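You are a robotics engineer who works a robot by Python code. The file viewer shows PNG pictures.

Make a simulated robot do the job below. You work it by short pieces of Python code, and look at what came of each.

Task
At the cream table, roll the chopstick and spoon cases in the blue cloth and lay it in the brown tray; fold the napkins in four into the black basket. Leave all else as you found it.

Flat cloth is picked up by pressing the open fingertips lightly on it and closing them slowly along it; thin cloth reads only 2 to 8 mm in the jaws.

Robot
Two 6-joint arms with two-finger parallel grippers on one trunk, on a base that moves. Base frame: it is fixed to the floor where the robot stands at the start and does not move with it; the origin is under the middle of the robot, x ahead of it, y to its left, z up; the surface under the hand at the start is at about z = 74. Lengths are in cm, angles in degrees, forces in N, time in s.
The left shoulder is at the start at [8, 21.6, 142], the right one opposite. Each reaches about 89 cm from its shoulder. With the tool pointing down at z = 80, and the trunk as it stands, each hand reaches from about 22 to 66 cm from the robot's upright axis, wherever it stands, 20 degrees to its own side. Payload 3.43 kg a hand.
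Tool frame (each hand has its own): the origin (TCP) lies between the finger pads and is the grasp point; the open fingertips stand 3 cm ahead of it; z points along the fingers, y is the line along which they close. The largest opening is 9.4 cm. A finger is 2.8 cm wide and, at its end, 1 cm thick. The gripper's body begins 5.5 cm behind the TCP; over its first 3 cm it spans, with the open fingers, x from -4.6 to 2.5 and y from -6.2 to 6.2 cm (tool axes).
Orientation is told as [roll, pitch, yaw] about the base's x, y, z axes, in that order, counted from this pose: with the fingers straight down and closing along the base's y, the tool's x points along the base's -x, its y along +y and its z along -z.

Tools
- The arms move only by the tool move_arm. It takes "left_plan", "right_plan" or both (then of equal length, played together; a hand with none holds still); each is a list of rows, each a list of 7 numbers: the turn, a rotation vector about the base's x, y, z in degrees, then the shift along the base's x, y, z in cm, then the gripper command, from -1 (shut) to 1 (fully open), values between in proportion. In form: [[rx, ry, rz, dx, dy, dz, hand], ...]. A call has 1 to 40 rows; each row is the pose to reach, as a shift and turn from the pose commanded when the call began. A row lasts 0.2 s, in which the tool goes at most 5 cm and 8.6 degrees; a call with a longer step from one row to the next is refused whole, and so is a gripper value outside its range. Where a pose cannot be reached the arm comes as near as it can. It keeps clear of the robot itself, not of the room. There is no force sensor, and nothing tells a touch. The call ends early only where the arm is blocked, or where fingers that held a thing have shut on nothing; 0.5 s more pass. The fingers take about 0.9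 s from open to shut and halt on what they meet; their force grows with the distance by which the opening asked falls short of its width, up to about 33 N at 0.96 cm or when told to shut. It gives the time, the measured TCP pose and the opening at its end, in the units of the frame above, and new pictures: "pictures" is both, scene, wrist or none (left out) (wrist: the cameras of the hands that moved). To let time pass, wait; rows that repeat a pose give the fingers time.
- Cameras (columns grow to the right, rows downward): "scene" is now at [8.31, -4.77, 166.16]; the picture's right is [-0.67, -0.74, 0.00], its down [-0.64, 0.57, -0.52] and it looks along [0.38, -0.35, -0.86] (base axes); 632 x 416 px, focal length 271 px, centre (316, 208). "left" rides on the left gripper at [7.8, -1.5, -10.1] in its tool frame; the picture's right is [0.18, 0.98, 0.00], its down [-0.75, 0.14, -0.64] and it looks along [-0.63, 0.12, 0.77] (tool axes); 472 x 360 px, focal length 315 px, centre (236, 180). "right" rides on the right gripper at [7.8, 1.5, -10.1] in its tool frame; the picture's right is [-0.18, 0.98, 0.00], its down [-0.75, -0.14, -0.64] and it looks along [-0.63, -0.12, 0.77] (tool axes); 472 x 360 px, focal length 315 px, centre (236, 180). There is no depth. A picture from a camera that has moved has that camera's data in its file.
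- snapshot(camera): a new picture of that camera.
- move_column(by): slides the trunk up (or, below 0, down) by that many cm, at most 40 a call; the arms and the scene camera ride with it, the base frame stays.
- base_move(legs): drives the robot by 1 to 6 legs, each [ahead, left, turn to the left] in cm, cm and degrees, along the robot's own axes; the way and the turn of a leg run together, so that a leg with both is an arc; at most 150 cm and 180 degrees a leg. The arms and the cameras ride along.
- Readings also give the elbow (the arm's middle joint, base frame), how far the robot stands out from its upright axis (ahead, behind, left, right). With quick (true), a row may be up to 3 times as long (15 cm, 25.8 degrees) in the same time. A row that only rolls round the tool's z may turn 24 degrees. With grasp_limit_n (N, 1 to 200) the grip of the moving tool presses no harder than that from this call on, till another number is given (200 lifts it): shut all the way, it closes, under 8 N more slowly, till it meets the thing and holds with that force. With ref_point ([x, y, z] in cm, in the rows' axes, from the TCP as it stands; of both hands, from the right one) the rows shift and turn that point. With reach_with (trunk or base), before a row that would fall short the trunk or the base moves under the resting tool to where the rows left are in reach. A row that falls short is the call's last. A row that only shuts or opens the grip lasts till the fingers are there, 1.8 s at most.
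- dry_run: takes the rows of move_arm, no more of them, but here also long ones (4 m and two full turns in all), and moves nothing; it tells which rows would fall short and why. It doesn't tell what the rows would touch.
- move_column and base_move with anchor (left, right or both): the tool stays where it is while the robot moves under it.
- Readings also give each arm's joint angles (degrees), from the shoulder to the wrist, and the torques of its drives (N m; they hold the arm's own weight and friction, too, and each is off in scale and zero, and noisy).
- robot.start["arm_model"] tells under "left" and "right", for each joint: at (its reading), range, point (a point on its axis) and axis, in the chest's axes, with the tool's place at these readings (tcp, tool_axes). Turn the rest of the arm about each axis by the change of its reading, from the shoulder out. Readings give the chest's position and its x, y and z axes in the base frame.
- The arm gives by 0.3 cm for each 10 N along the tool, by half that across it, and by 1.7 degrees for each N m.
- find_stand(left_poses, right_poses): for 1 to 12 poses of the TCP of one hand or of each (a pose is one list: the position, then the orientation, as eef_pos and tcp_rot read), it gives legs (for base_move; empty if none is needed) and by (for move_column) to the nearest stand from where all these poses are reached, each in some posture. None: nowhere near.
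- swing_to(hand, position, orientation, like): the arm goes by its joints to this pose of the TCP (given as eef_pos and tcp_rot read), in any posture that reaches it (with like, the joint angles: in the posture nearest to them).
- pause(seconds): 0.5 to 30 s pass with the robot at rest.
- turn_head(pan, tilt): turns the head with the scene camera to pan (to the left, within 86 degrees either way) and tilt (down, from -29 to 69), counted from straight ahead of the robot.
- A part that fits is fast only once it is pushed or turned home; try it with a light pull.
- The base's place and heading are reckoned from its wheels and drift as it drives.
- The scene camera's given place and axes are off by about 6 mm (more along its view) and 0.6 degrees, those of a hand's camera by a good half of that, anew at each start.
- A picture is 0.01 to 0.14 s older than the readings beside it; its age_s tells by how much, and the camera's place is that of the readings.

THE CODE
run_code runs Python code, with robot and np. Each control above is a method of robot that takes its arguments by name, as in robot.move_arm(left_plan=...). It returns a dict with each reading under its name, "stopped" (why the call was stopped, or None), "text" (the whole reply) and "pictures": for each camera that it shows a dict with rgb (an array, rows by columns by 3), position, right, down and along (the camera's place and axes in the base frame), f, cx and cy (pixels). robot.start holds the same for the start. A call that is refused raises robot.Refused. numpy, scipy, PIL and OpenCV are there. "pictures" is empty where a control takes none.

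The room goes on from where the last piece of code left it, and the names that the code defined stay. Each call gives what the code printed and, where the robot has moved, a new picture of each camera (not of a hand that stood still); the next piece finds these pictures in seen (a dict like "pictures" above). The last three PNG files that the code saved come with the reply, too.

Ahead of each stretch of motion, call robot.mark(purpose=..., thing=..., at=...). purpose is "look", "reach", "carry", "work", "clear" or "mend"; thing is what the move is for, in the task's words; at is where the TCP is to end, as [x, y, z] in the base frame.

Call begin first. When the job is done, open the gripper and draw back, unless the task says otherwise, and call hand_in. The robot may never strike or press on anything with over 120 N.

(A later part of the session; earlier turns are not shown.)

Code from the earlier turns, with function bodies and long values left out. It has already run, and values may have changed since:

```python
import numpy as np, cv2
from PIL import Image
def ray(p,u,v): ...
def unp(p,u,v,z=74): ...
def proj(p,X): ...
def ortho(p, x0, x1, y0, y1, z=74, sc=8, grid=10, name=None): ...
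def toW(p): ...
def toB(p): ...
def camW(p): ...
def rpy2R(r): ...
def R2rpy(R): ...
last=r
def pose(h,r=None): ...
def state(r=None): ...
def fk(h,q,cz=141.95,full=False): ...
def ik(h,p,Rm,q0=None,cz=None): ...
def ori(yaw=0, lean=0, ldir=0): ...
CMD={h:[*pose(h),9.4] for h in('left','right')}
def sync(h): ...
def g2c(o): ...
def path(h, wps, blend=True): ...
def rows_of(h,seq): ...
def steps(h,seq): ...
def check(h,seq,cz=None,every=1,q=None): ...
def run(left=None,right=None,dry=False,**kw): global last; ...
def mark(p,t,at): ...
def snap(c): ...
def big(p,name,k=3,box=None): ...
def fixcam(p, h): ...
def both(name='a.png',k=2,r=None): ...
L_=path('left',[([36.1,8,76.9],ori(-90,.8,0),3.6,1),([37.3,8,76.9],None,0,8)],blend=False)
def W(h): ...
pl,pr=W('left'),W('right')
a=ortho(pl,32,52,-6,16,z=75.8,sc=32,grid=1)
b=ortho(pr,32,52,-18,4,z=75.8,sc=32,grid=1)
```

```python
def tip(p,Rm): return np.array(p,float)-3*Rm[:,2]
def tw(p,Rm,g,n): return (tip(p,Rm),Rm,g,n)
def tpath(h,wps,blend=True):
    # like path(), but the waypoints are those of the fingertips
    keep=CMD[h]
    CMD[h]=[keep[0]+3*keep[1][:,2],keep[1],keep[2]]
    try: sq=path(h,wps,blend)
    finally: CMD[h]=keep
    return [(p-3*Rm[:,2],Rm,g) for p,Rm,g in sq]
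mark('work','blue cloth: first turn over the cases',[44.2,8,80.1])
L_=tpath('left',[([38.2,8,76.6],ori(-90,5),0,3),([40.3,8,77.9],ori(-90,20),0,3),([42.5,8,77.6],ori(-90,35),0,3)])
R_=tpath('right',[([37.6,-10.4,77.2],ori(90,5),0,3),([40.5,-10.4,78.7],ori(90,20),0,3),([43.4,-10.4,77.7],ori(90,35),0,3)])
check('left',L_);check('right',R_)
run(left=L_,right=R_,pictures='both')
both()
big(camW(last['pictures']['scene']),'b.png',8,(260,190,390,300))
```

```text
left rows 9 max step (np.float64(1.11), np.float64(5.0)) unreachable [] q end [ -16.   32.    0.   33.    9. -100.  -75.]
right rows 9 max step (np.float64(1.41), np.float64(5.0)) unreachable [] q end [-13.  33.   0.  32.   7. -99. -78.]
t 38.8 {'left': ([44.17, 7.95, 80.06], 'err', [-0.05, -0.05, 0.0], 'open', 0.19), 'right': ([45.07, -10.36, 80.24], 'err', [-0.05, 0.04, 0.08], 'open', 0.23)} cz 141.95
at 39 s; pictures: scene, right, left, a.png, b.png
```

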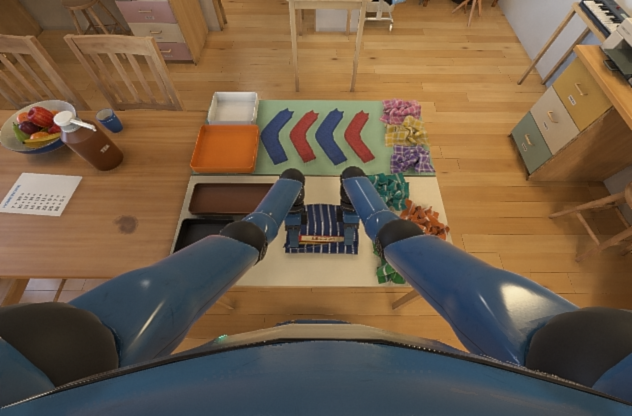

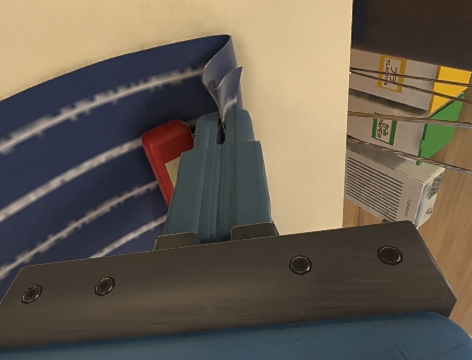

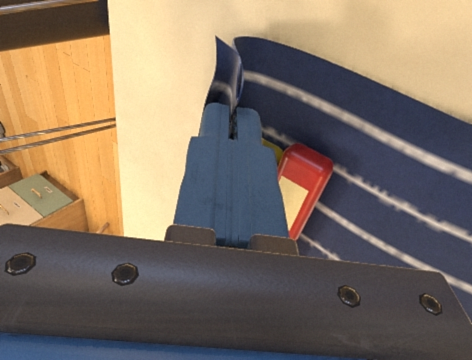

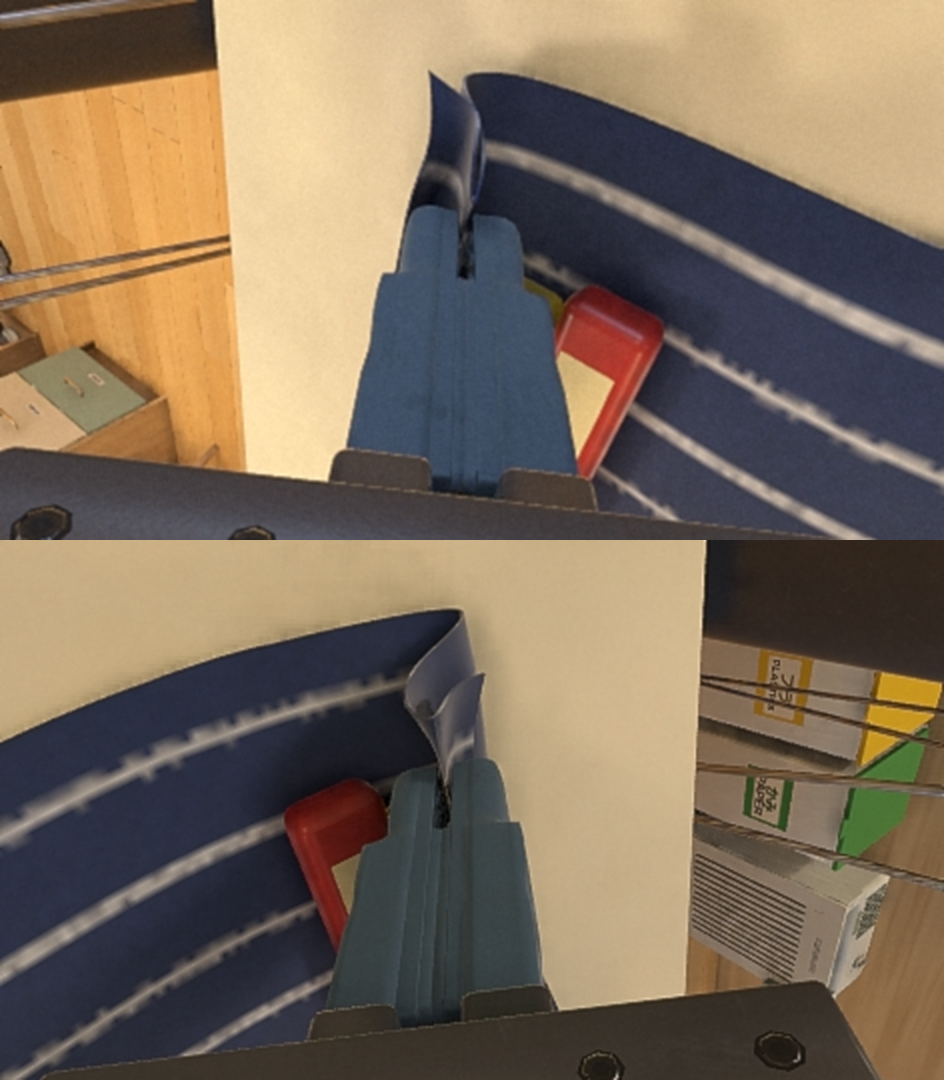

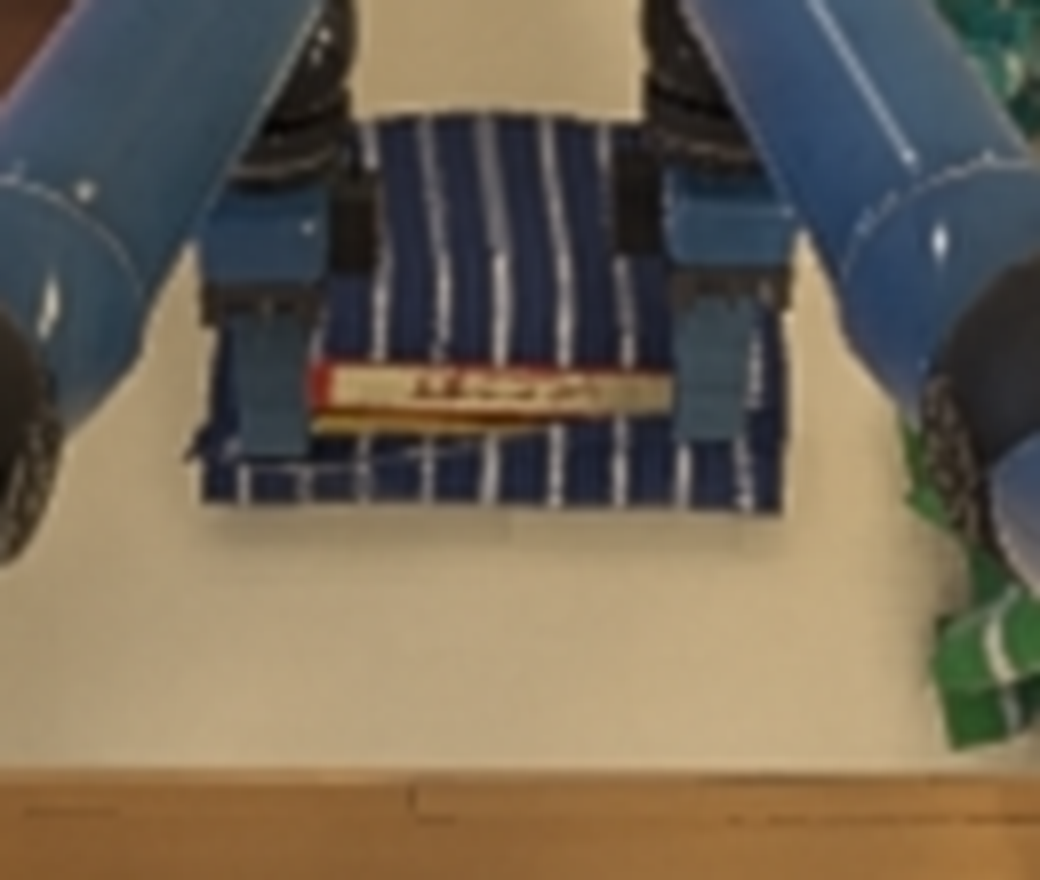

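```python
mark('work','blue cloth: first turn over the cases',[45,8,80.4])
L_=tpath('left',[([43.1,8,77.1],ori(-90,35),0,2),([44.2,8,77.5],ori(-90,18),4,4)])
R_=tpath('right',[([44.0,-10.4,77.1],ori(90,35),0,2),([45.0,-10.4,77.5],ori(90,18),4,4)])
run(left=L_,right=R_,pictures='both')
both()
big(camW(last['pictures']['scene']),'b.png',8,(260,190,390,300))
```

```text
t 40.6 {'left': ([45.12, 8.01, 80.4], 'err', [-0.01, 0.01, 0.05], 'open', 3.99), 'right': ([45.94, -10.41, 80.39], 'err', [0.01, -0.01, 0.04], 'open', 4.03)} cz 141.95
at 41 s; pictures: scene, right, left, a.png, b.png
```

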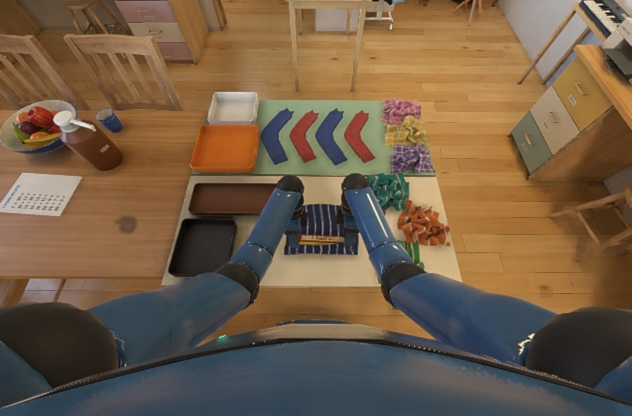

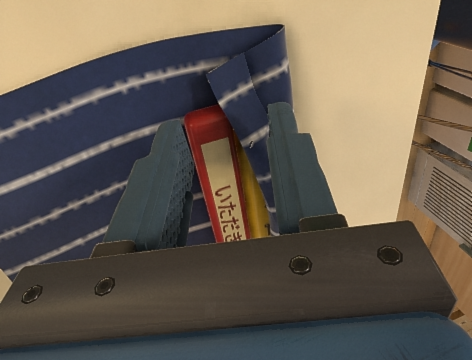

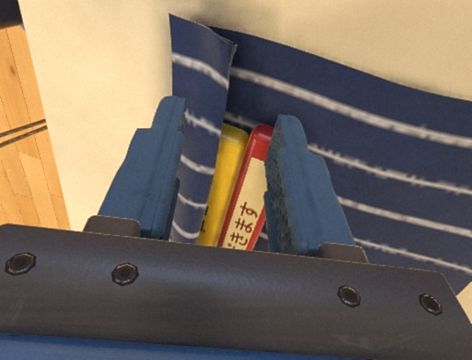

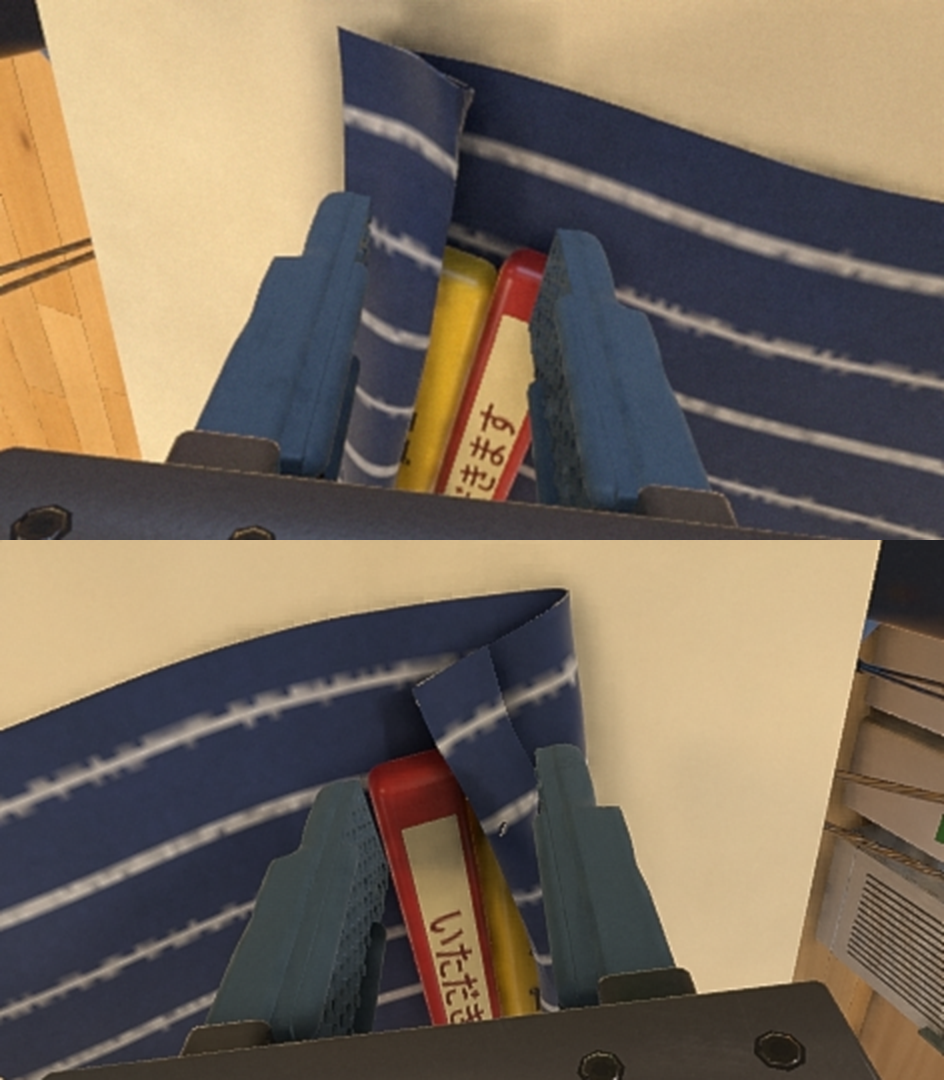

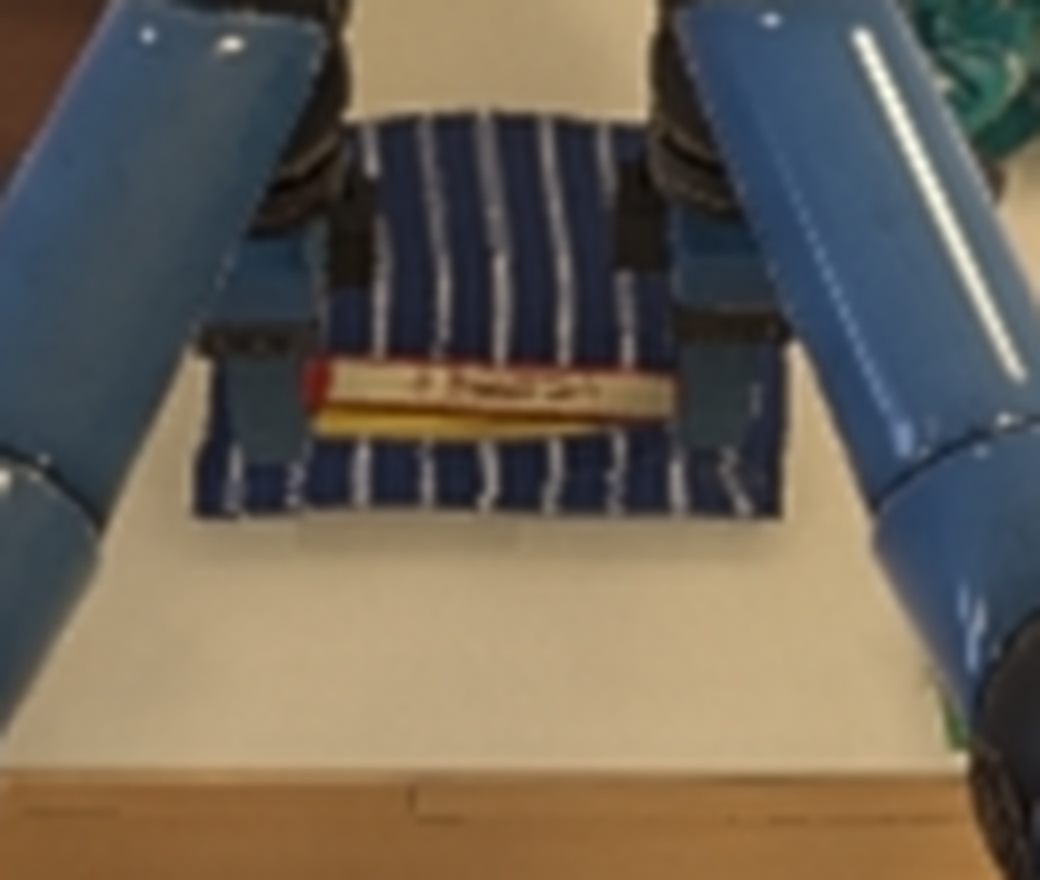

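```python
pl,pr,ps=W('left'),W('right'),snap('scene')
a=ortho(pl,34,52,-6,16,z=76.5,sc=32,grid=1);b=ortho(pr,34,52,-18,4,z=76.5,sc=32,grid=1)
Image.fromarray(np.hstack([a,b])).save('a.png')
ps2=dict(ps);ps2['position']=ps['position']+[0.9,0,0]
ortho(ps2,34,52,-18,16,z=76.5,sc=32,grid=1,name='b.png');
```

```text
at 41 s; pictures: a.png, b.png
```

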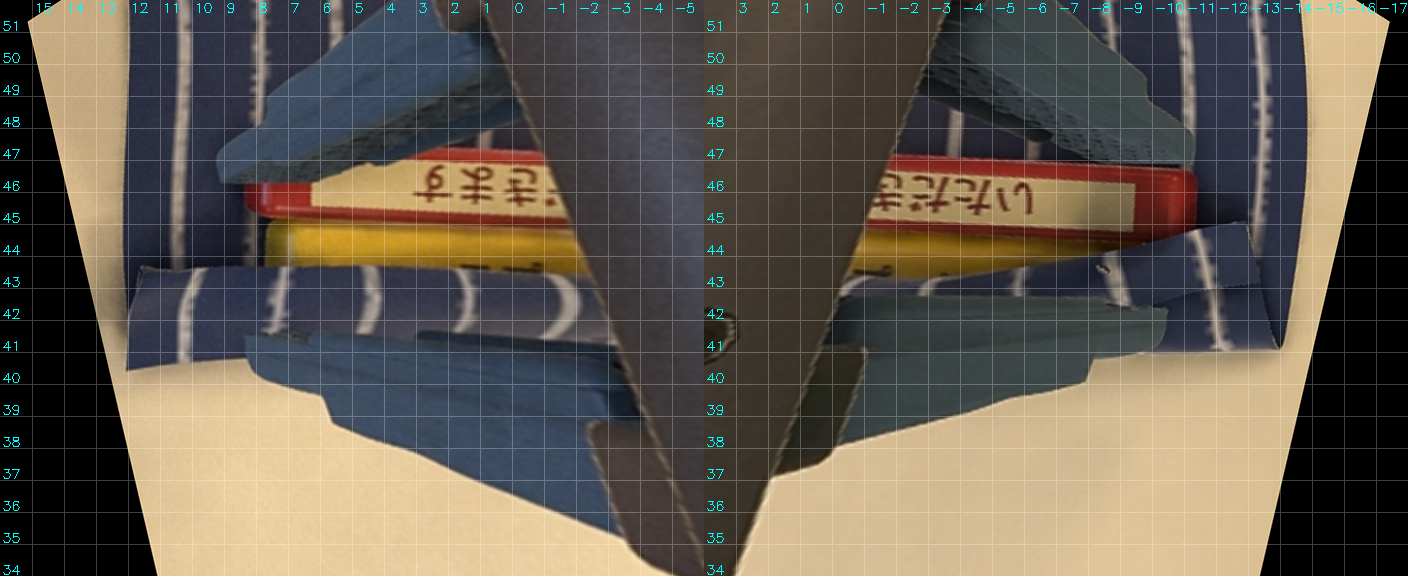

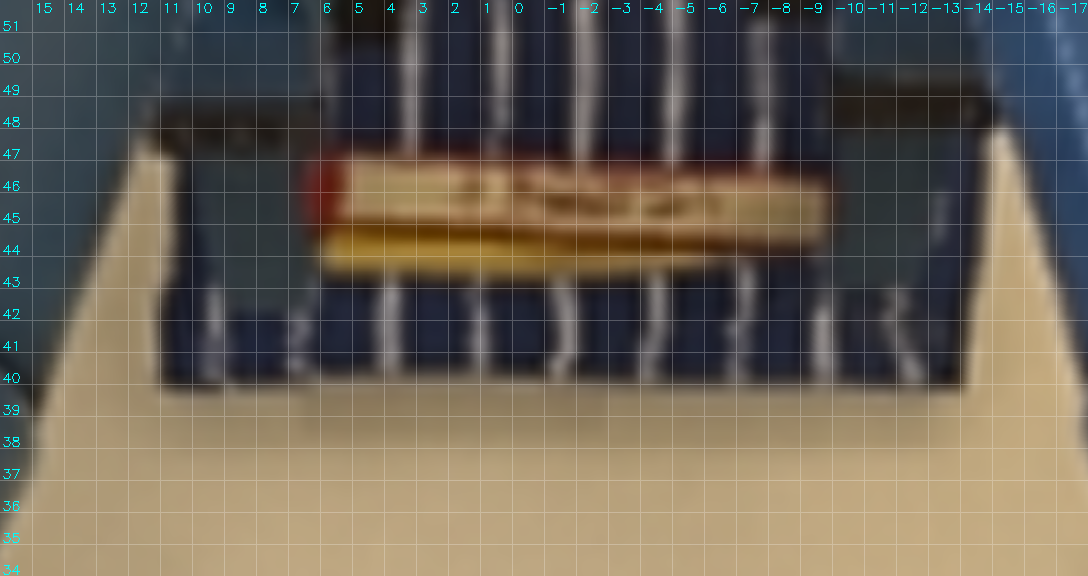

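```python
def near(x,y,z,lam,op): # tip centre, from the place of the near finger's inner corner
    l=np.radians(lam); return [x+op/2*np.cos(l),y,z-op/2*np.sin(l)]
mark('work','blue cloth: stroke the hem over the cases',[51,4.8,80])
def sq(h,y,yaw):
    return tpath(h,[(near(40.0,y,78.3,0,6),ori(yaw,0),6,4),(near(39.2,y,76.6,-8,6.5),ori(yaw,-8),6.5,3),(near(41.5,y,76.5,-8,6.5),None,None,3),(near(45.0,y,76.5,-8,6.5),None,None,4)])
L_=sq('left',4.9,-90);R_=sq('right',-8.0,90)
check('left',L_);check('right',R_)
run(left=L_,right=R_,pictures='both')
print(last['left_joint torques'],last['right_joint torques'])
both()
big(camW(last['pictures']['scene']),'b.png',8,(260,190,390,300))
```

```text
left rows 14 max step (np.float64(1.39), np.float64(4.5)) unreachable [] q end [-24.   9.   0.  76.  -3. -78. -65.]
right rows 14 max step (np.float64(1.35), np.float64(4.5)) unreachable [] q end [-20.   7.   0.  79.  -3. -78. -69.]
t 44.0 {'left': ([47.82, 4.87, 79.94], 'err', [0.02, -0.03, 0.02], 'open', 6.57), 'right': ([47.8, -7.98, 79.96], 'err', [0.0, 0.02, 0.04], 'open', 6.61)} cz 141.95
[1.26, 11.73, -0.43, 7.09, -0.03, 0.06, 0.2] [0.0, 9.11, 0.43, 9.6, -0.07, 0.22, -0.06]
at 44 s; pictures: scene, right, left, a.png, b.png
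```

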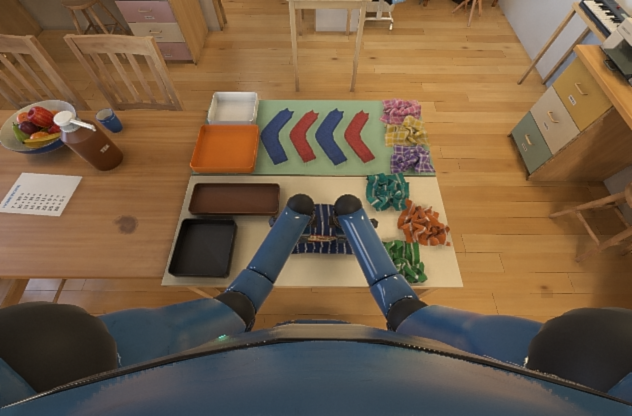

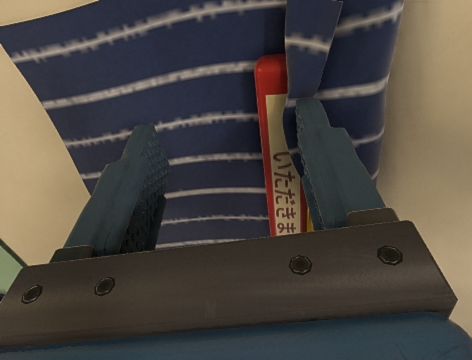

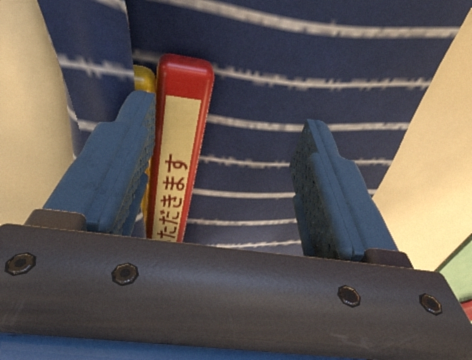

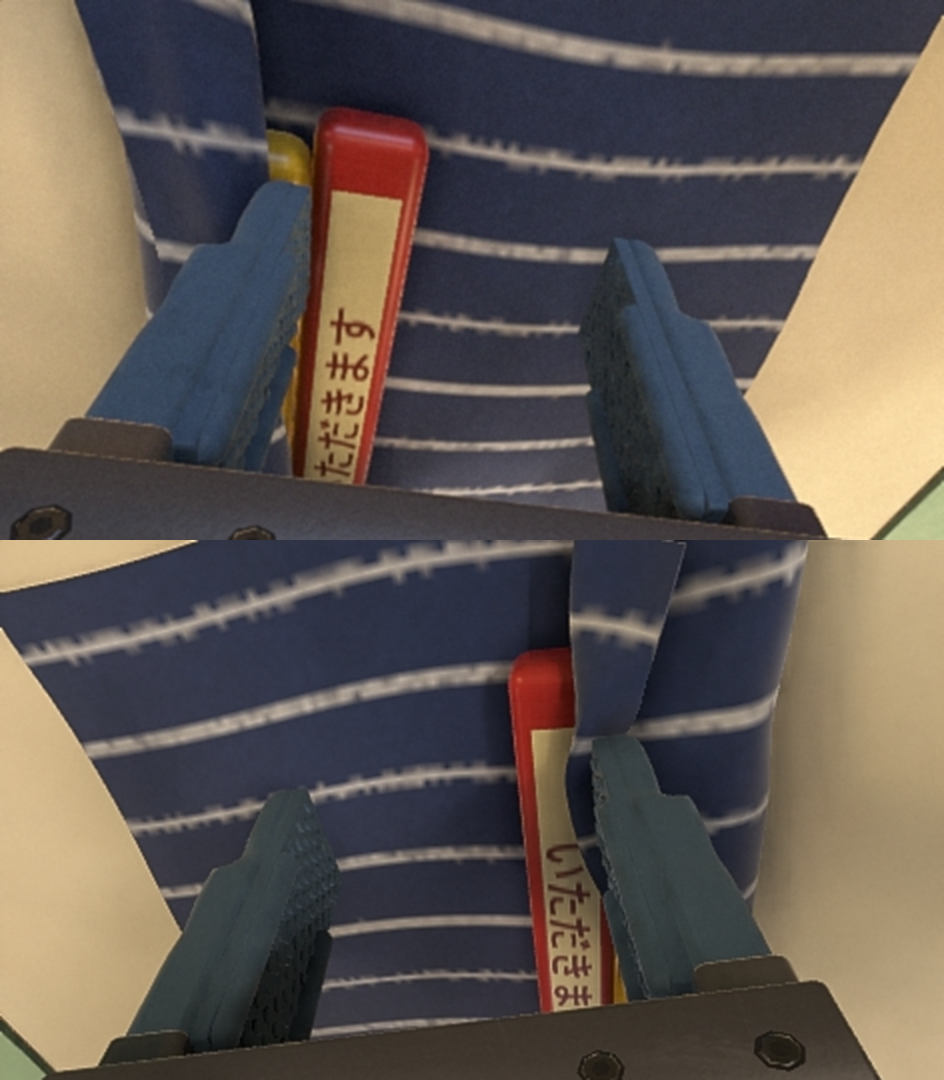

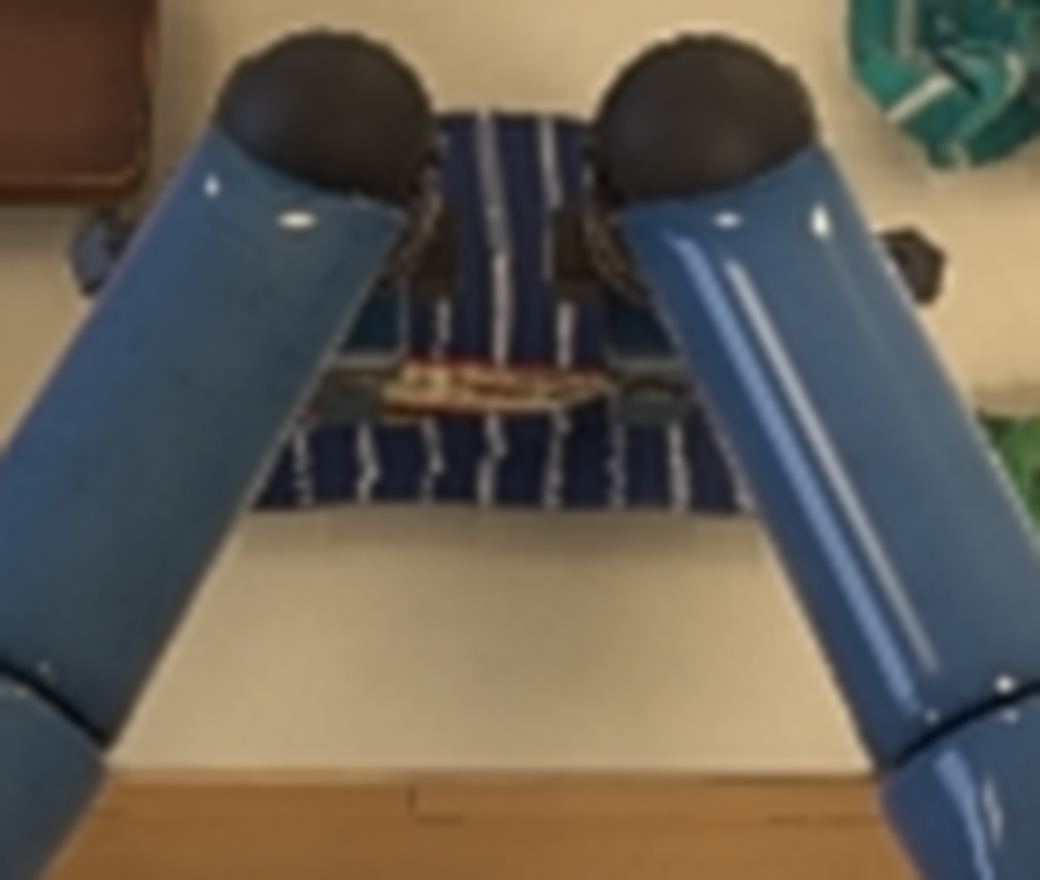

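```python
mark('mend','blue cloth: hem',[45.4,5.2,79.4])
L_=tpath('left',[(near(43.8,5.0,77.2,-8,6.5),None,None,2),(near(42.5,5.2,76.8,-8,6.5),None,None,2),(near(42.4,5.2,75.95,-8,6.5),None,None,3)])
R_=tpath('right',[(near(45.2,-8.0,76.1,-8,6.5),None,None,7)])
run(left=L_,right=R_,pictures='wrist')
print(last['left_joint torques'],last['right_joint torques'])
both()
```

```text
t 45.9 {'left': ([45.19, 5.16, 79.49], 'err', [-0.01, -0.04, 0.12], 'open', 6.57), 'right': ([47.93, -8.0, 79.55], 'err', [-0.07, 0.0, 0.03], 'open', 6.61)} cz 141.96
[1.62, 9.85, -0.18, 6.74, 0.0, -0.07, 0.14] [0.23, 9.72, 0.43, 9.04, 0.02, 0.09, -0.12]
at 46 s; pictures: scene, right, left, a.png
```

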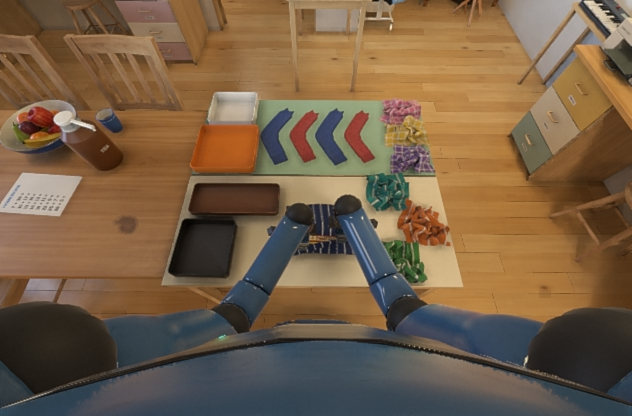

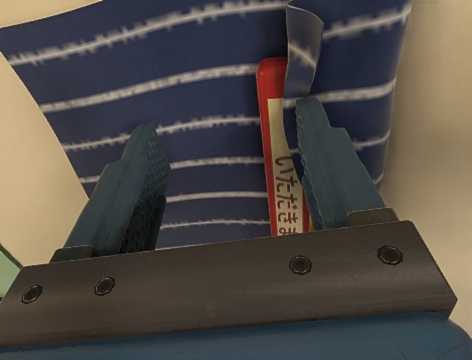

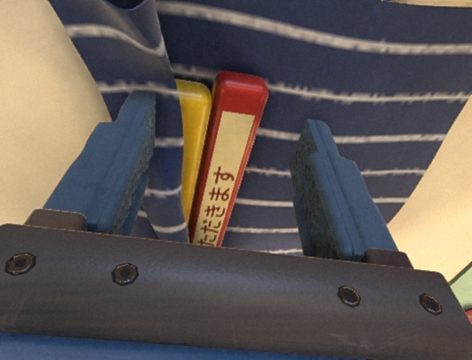

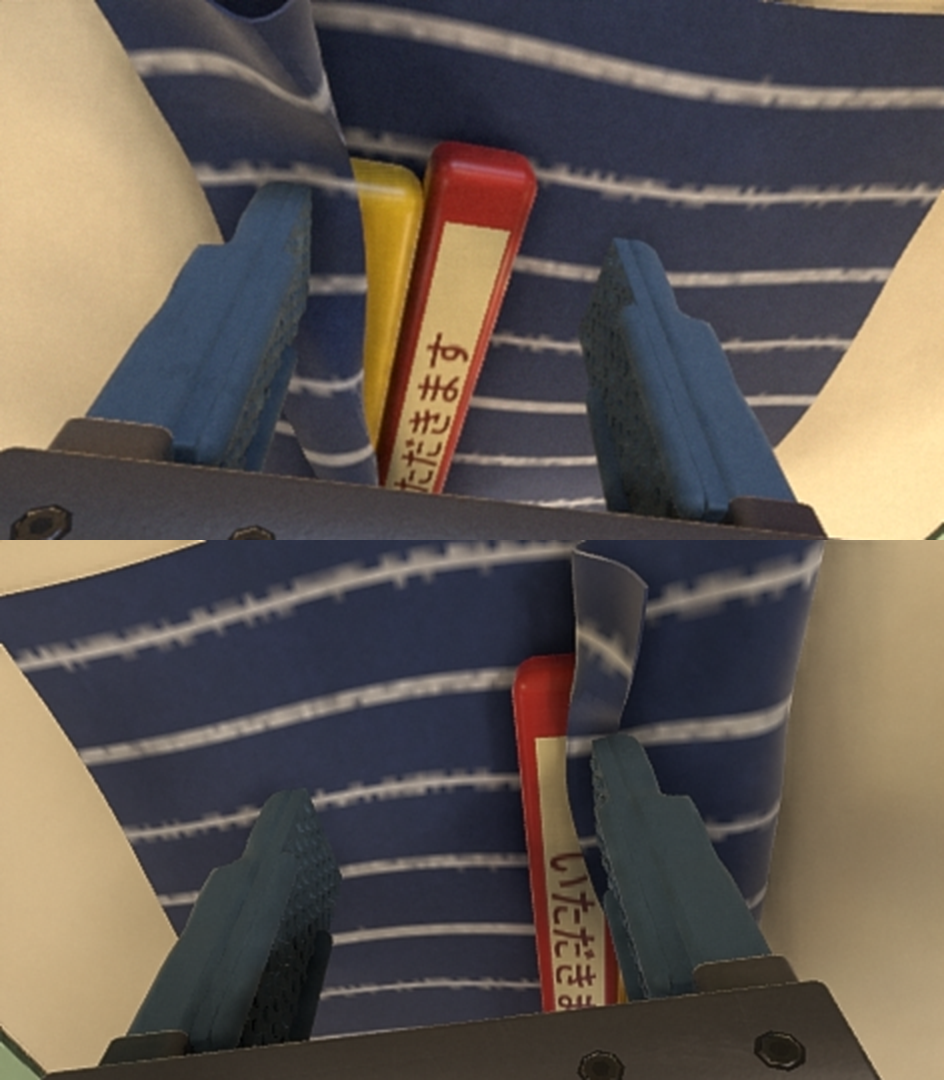

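```python
mark('mend','blue cloth: hem',[48.5,5.2,79.4])
L_=tpath('left',[(near(45.6,5.2,76.02,-8,6.5),None,None,6)],blend=False)
R_=tpath('right',[(near(47.0,-8.0,76.02,-8,6.5),None,None,6)],blend=False)
run(left=L_,right=R_,pictures='wrist')
print(last['left_joint torques'],last['right_joint torques'])
both()
big(snap('scene'),'b.png',8,(260,190,390,300))
```

```text
t 47.6 {'left': ([48.39, 5.14, 79.51], 'err', [-0.01, -0.06, 0.07], 'open', 6.61), 'right': ([49.77, -8.02, 79.47], 'err', [-0.03, -0.02, 0.03], 'open', 6.61)} cz 141.95
[1.37, 11.31, -0.39, 5.95, -0.02, 0.24, 0.18] [0.05, 10.19, 0.4, 9.15, -0.03, 0.27, -0.06]
at 48 s; pictures: scene, right, left, a.png, b.png
```

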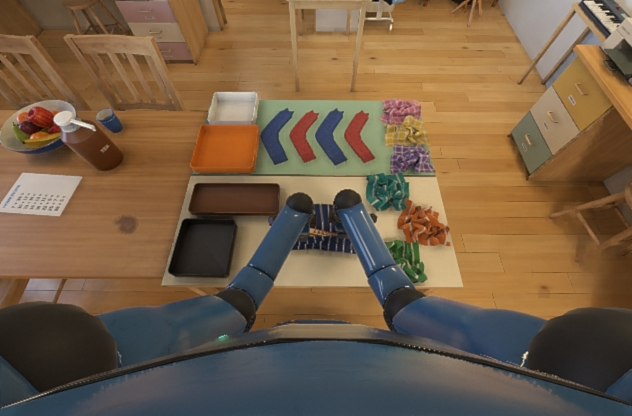

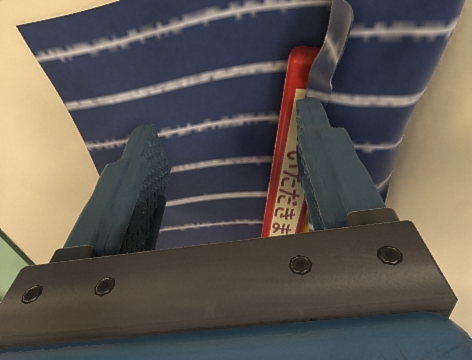

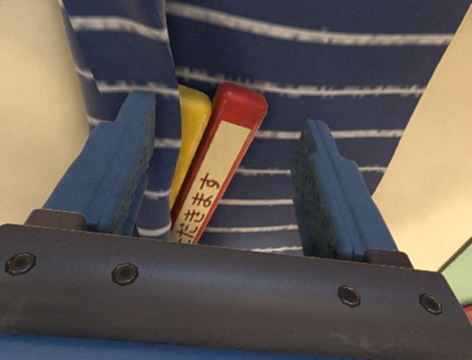

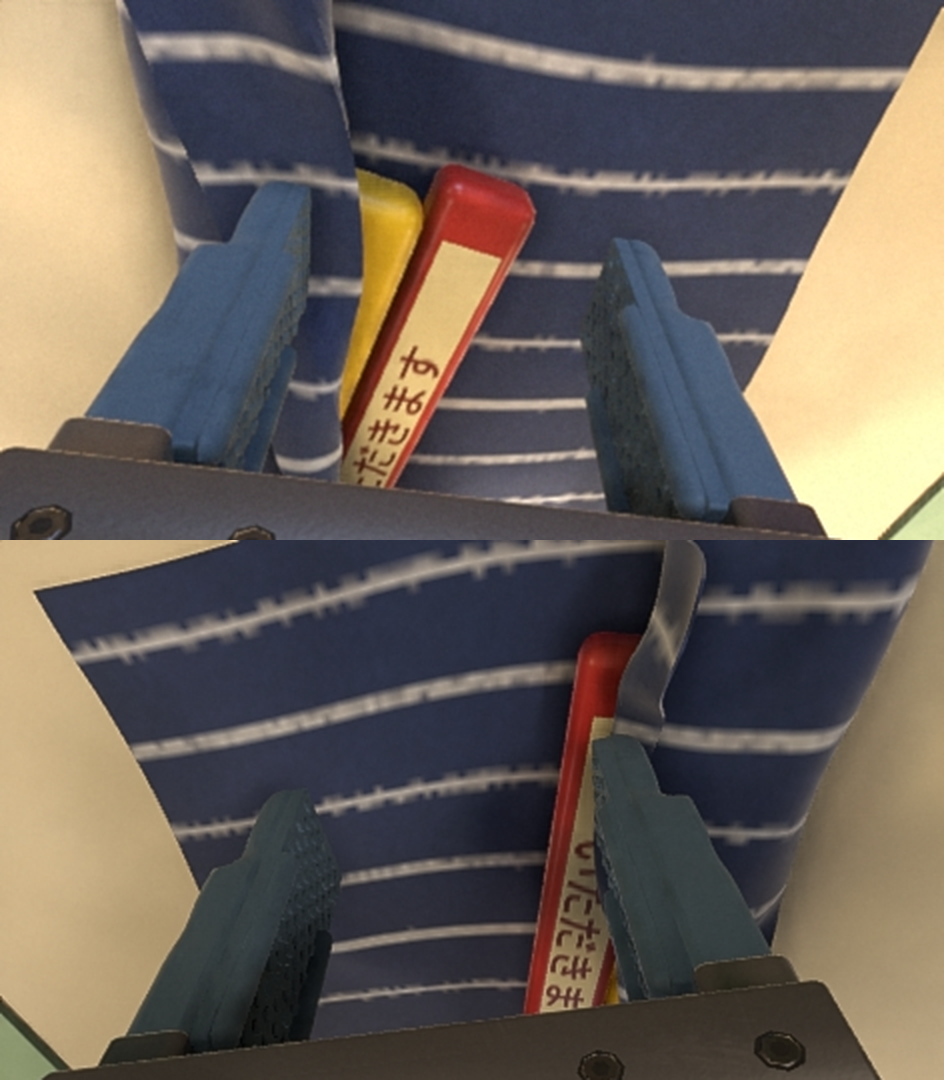

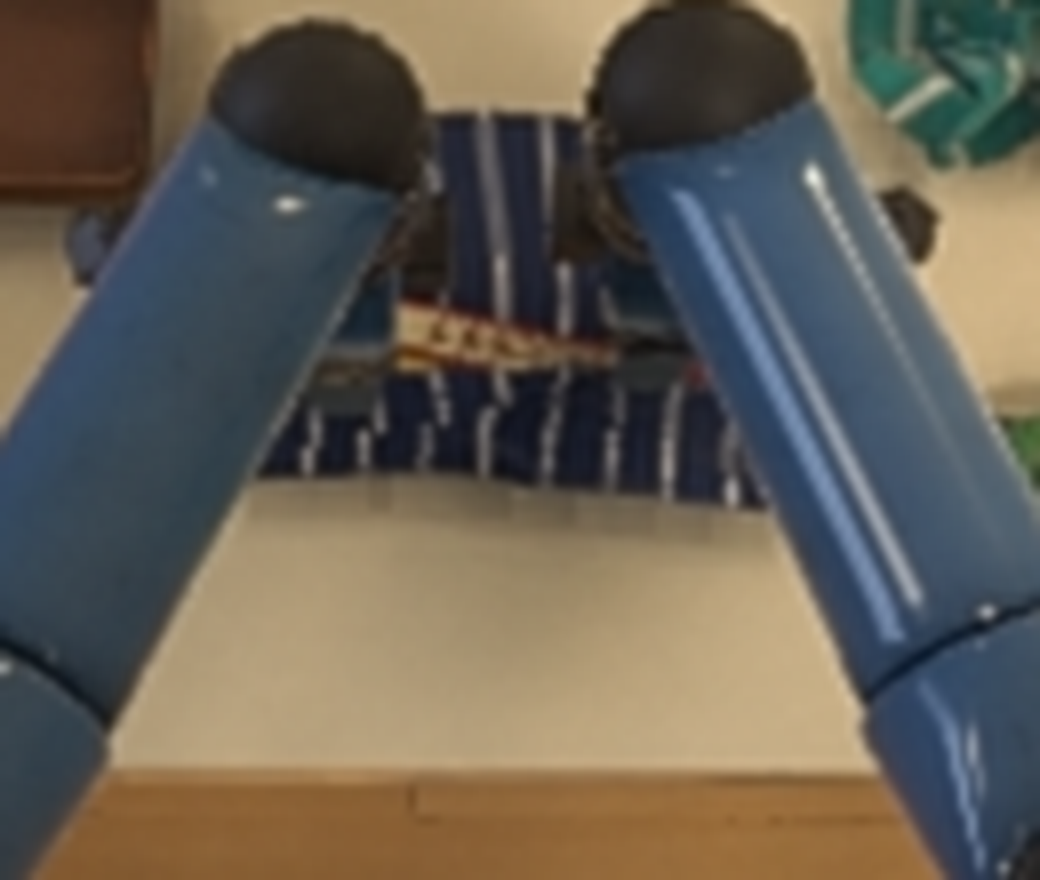

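```python
mark('clear','blue cloth',[46,9,86])
L_=path('left',[([48.4,5.5,81.5],None,None,2),([46.5,10.5,86],ori(-90),5,4)])
R_=path('right',[([49.8,-8.2,81.5],None,None,2),([45.5,-13,86],ori(90),5,4)])
run(left=L_,right=R_,pictures='both')
def Wl(h): return fixcam(camW(last['pictures'][h]),h)
def SC(p=None):
    p=dict(p or snap('scene')); p['position']=p['position']+[0.9,0,0]; return p
pl,pr=Wl('left'),Wl('right')
both()
a=ortho(pl,36,64,-10,16,z=76,sc=28,grid=2);b=ortho(pr,36,64,-18,8,z=76,sc=28,grid=2)
Image.fromarray(np.hstack([a,b])).save('b.png')
ortho(SC(),36,64,-18,16,z=76,sc=28,grid=2,name='c.png');
```

```text
t 50.0 {'left': ([46.43, 10.5, 86.07], 'err', [-0.07, -0.0, 0.07], 'open', 5.02), 'right': ([45.46, -13.03, 86.01], 'err', [-0.04, -0.03, 0.01], 'open', 5.02)} cz 141.95
at 50 s; pictures: scene, right, left, a.png, b.png, c.png
```

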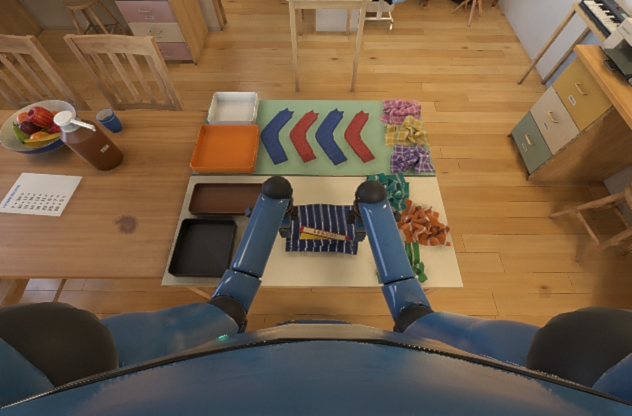

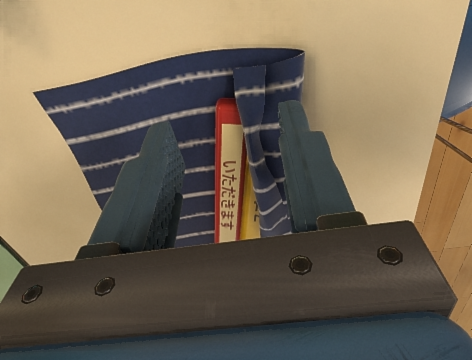

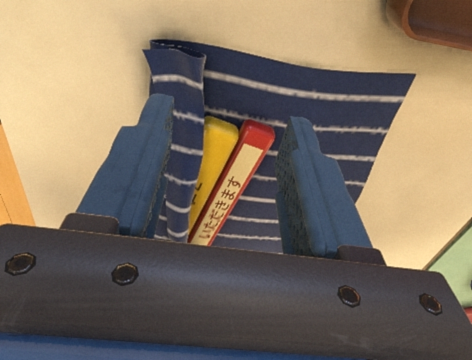

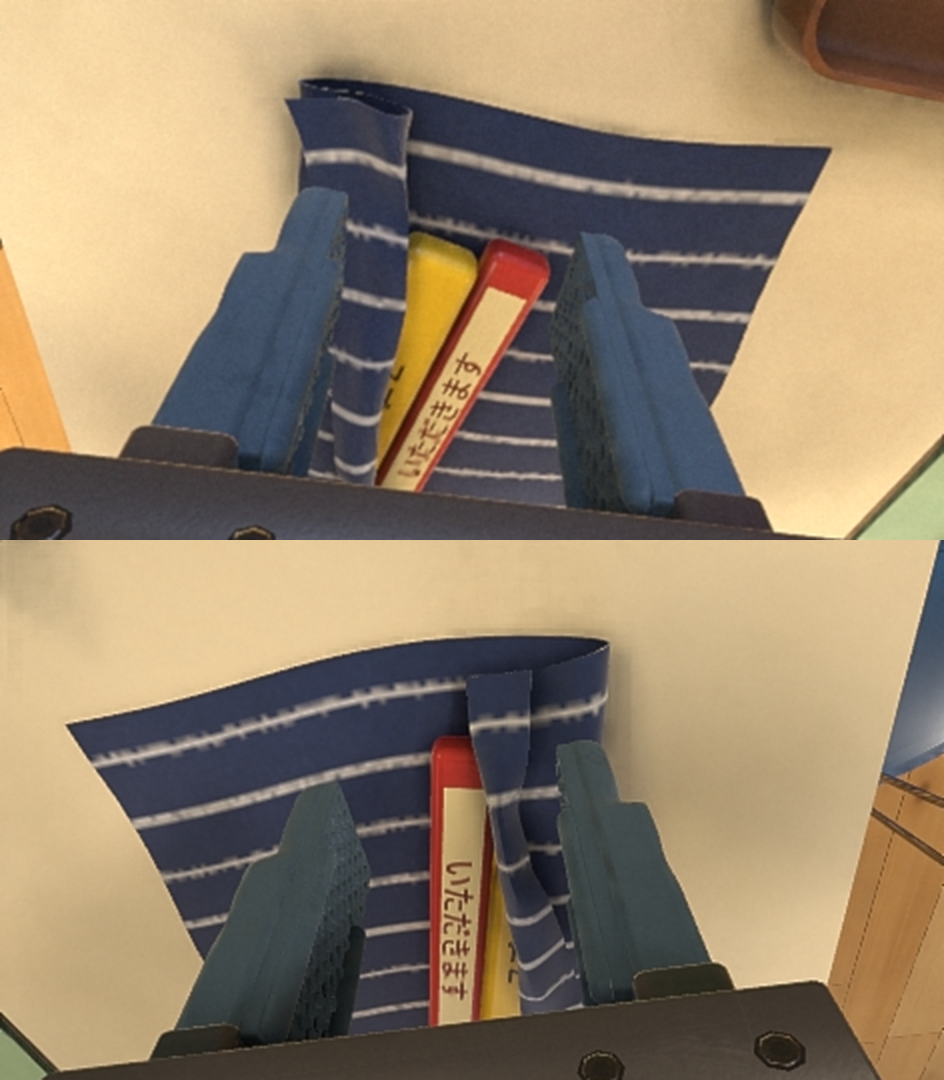

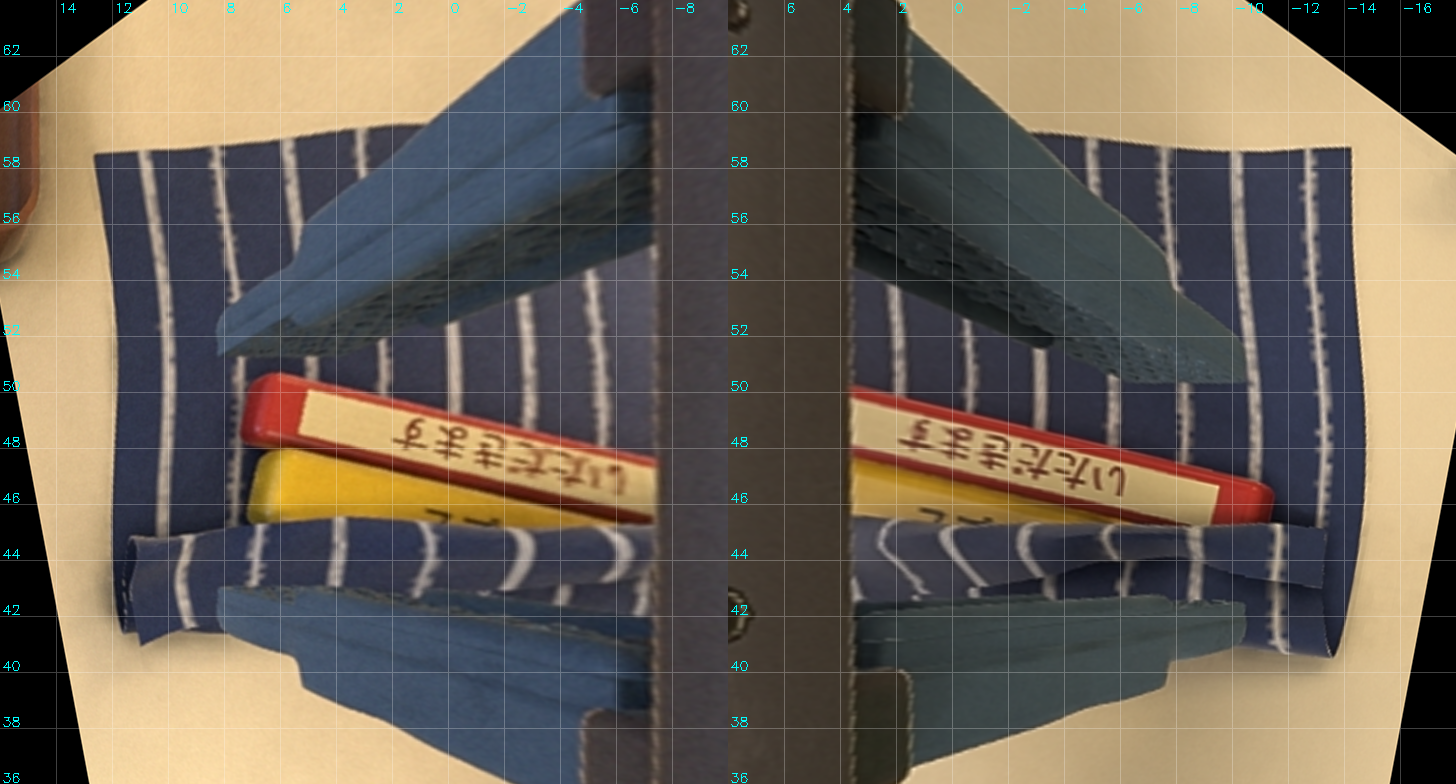

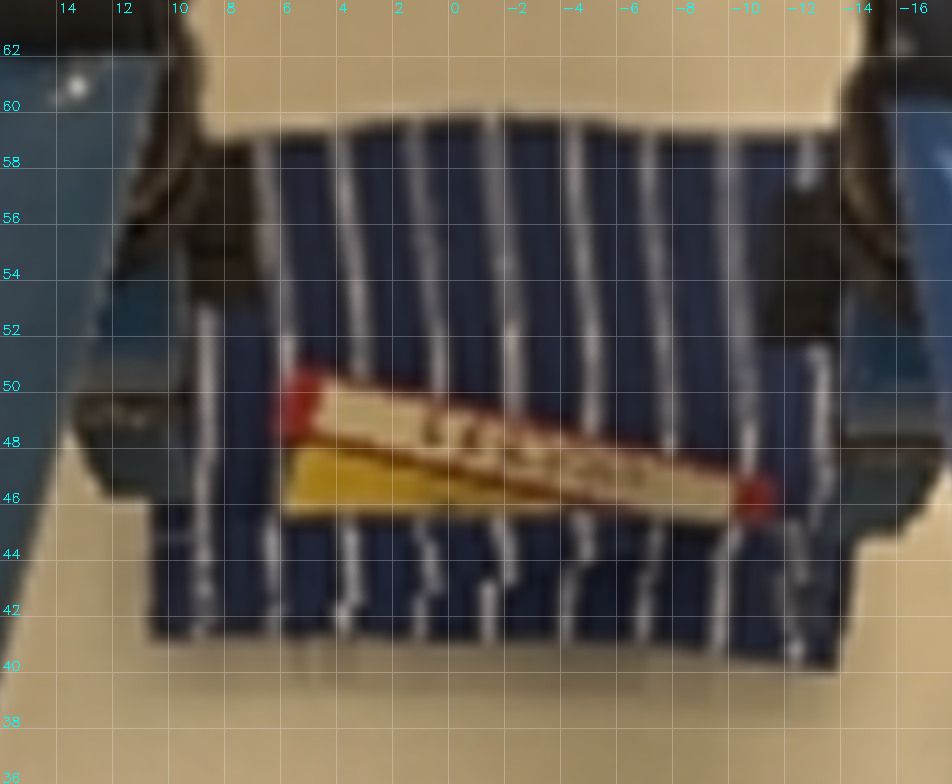

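```python
mark('mend','blue cloth: doubled hem',[43.7,-3,79.2])
R_=tpath('right',[([44.2,-3.6,79.5],ori(90),4.4,5),([44.2,-3,76.2],None,4.4,4),([43.7,-3,76.15],None,0,5)])
run(right=R_,pictures='both')
both()
pl=W('left');big(pl,'b.png',2)
```

```text
t 53.8 {'right': ([43.64, -3.01, 79.14], 'err', [-0.06, -0.01, -0.01], 'open', 0.23)} cz 141.95
at 54 s; pictures: scene, right, a.png, b.png
```

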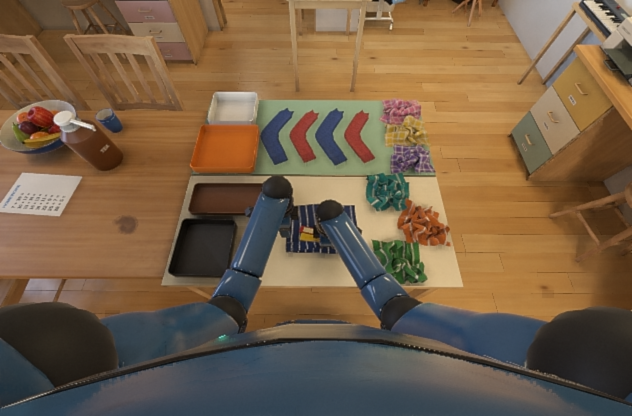

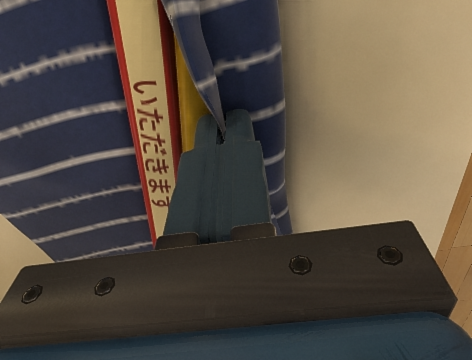

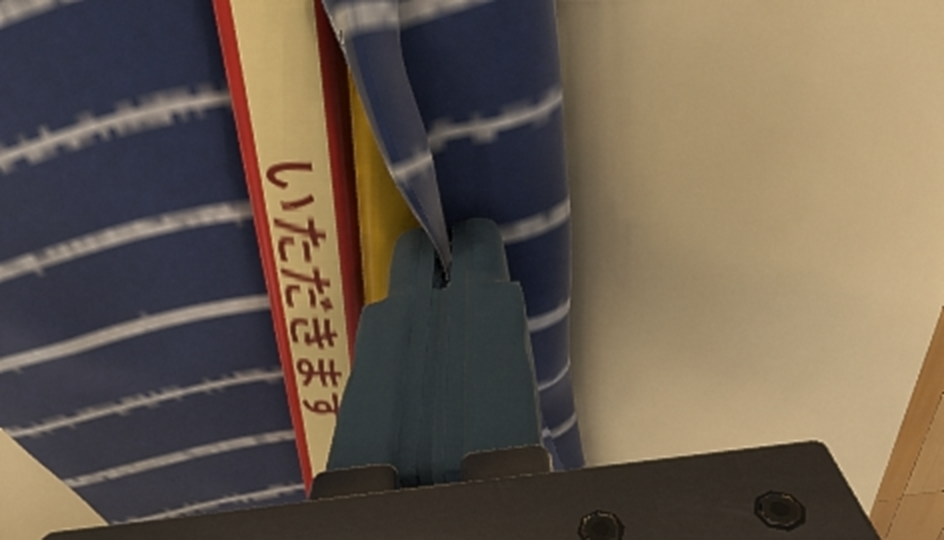

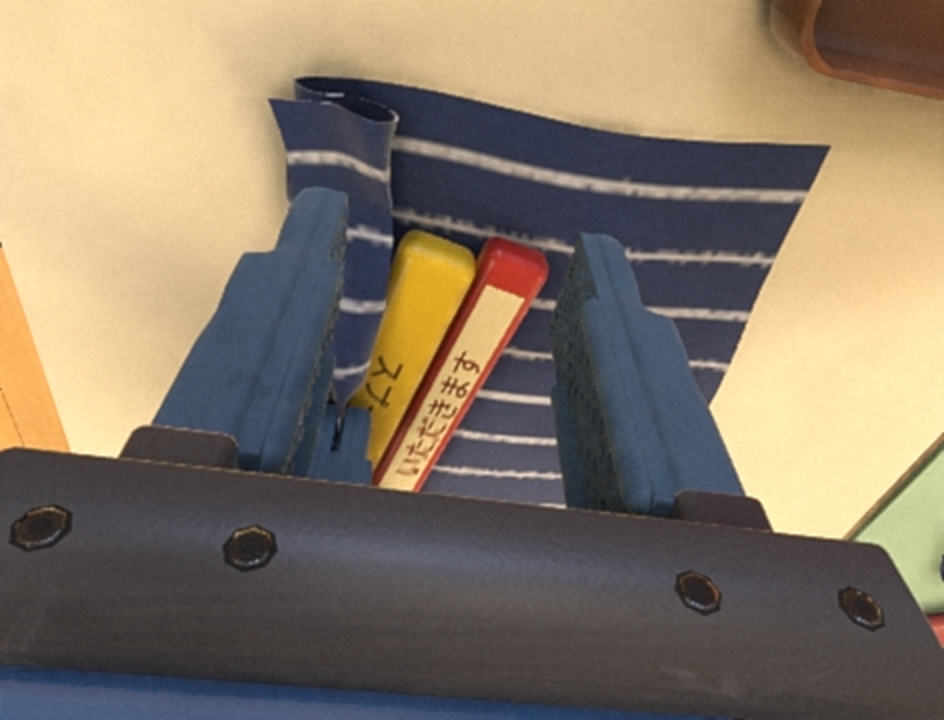

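```python
mark('mend','blue cloth: lay the flap open',[36.6,-3,77.6])
R_=tpath('right',[([41.6,-3,78.4],None,0,3),([38.4,-3,77.2],None,0,3),([36.5,-3,74.6],None,0,3)])
run(right=R_,pictures='both')
both()
pl=W('left');big(pl,'b.png',2)
ortho(SC(),28,64,-18,16,z=74.5,sc=24,grid=2,name='c.png');
```

```text
t 56.2 {'right': ([36.46, -3.02, 77.57], 'err', [-0.04, -0.02, -0.03], 'open', 0.23)} cz 141.95
at 56 s; pictures: scene, right, a.png, b.png, c.png
```

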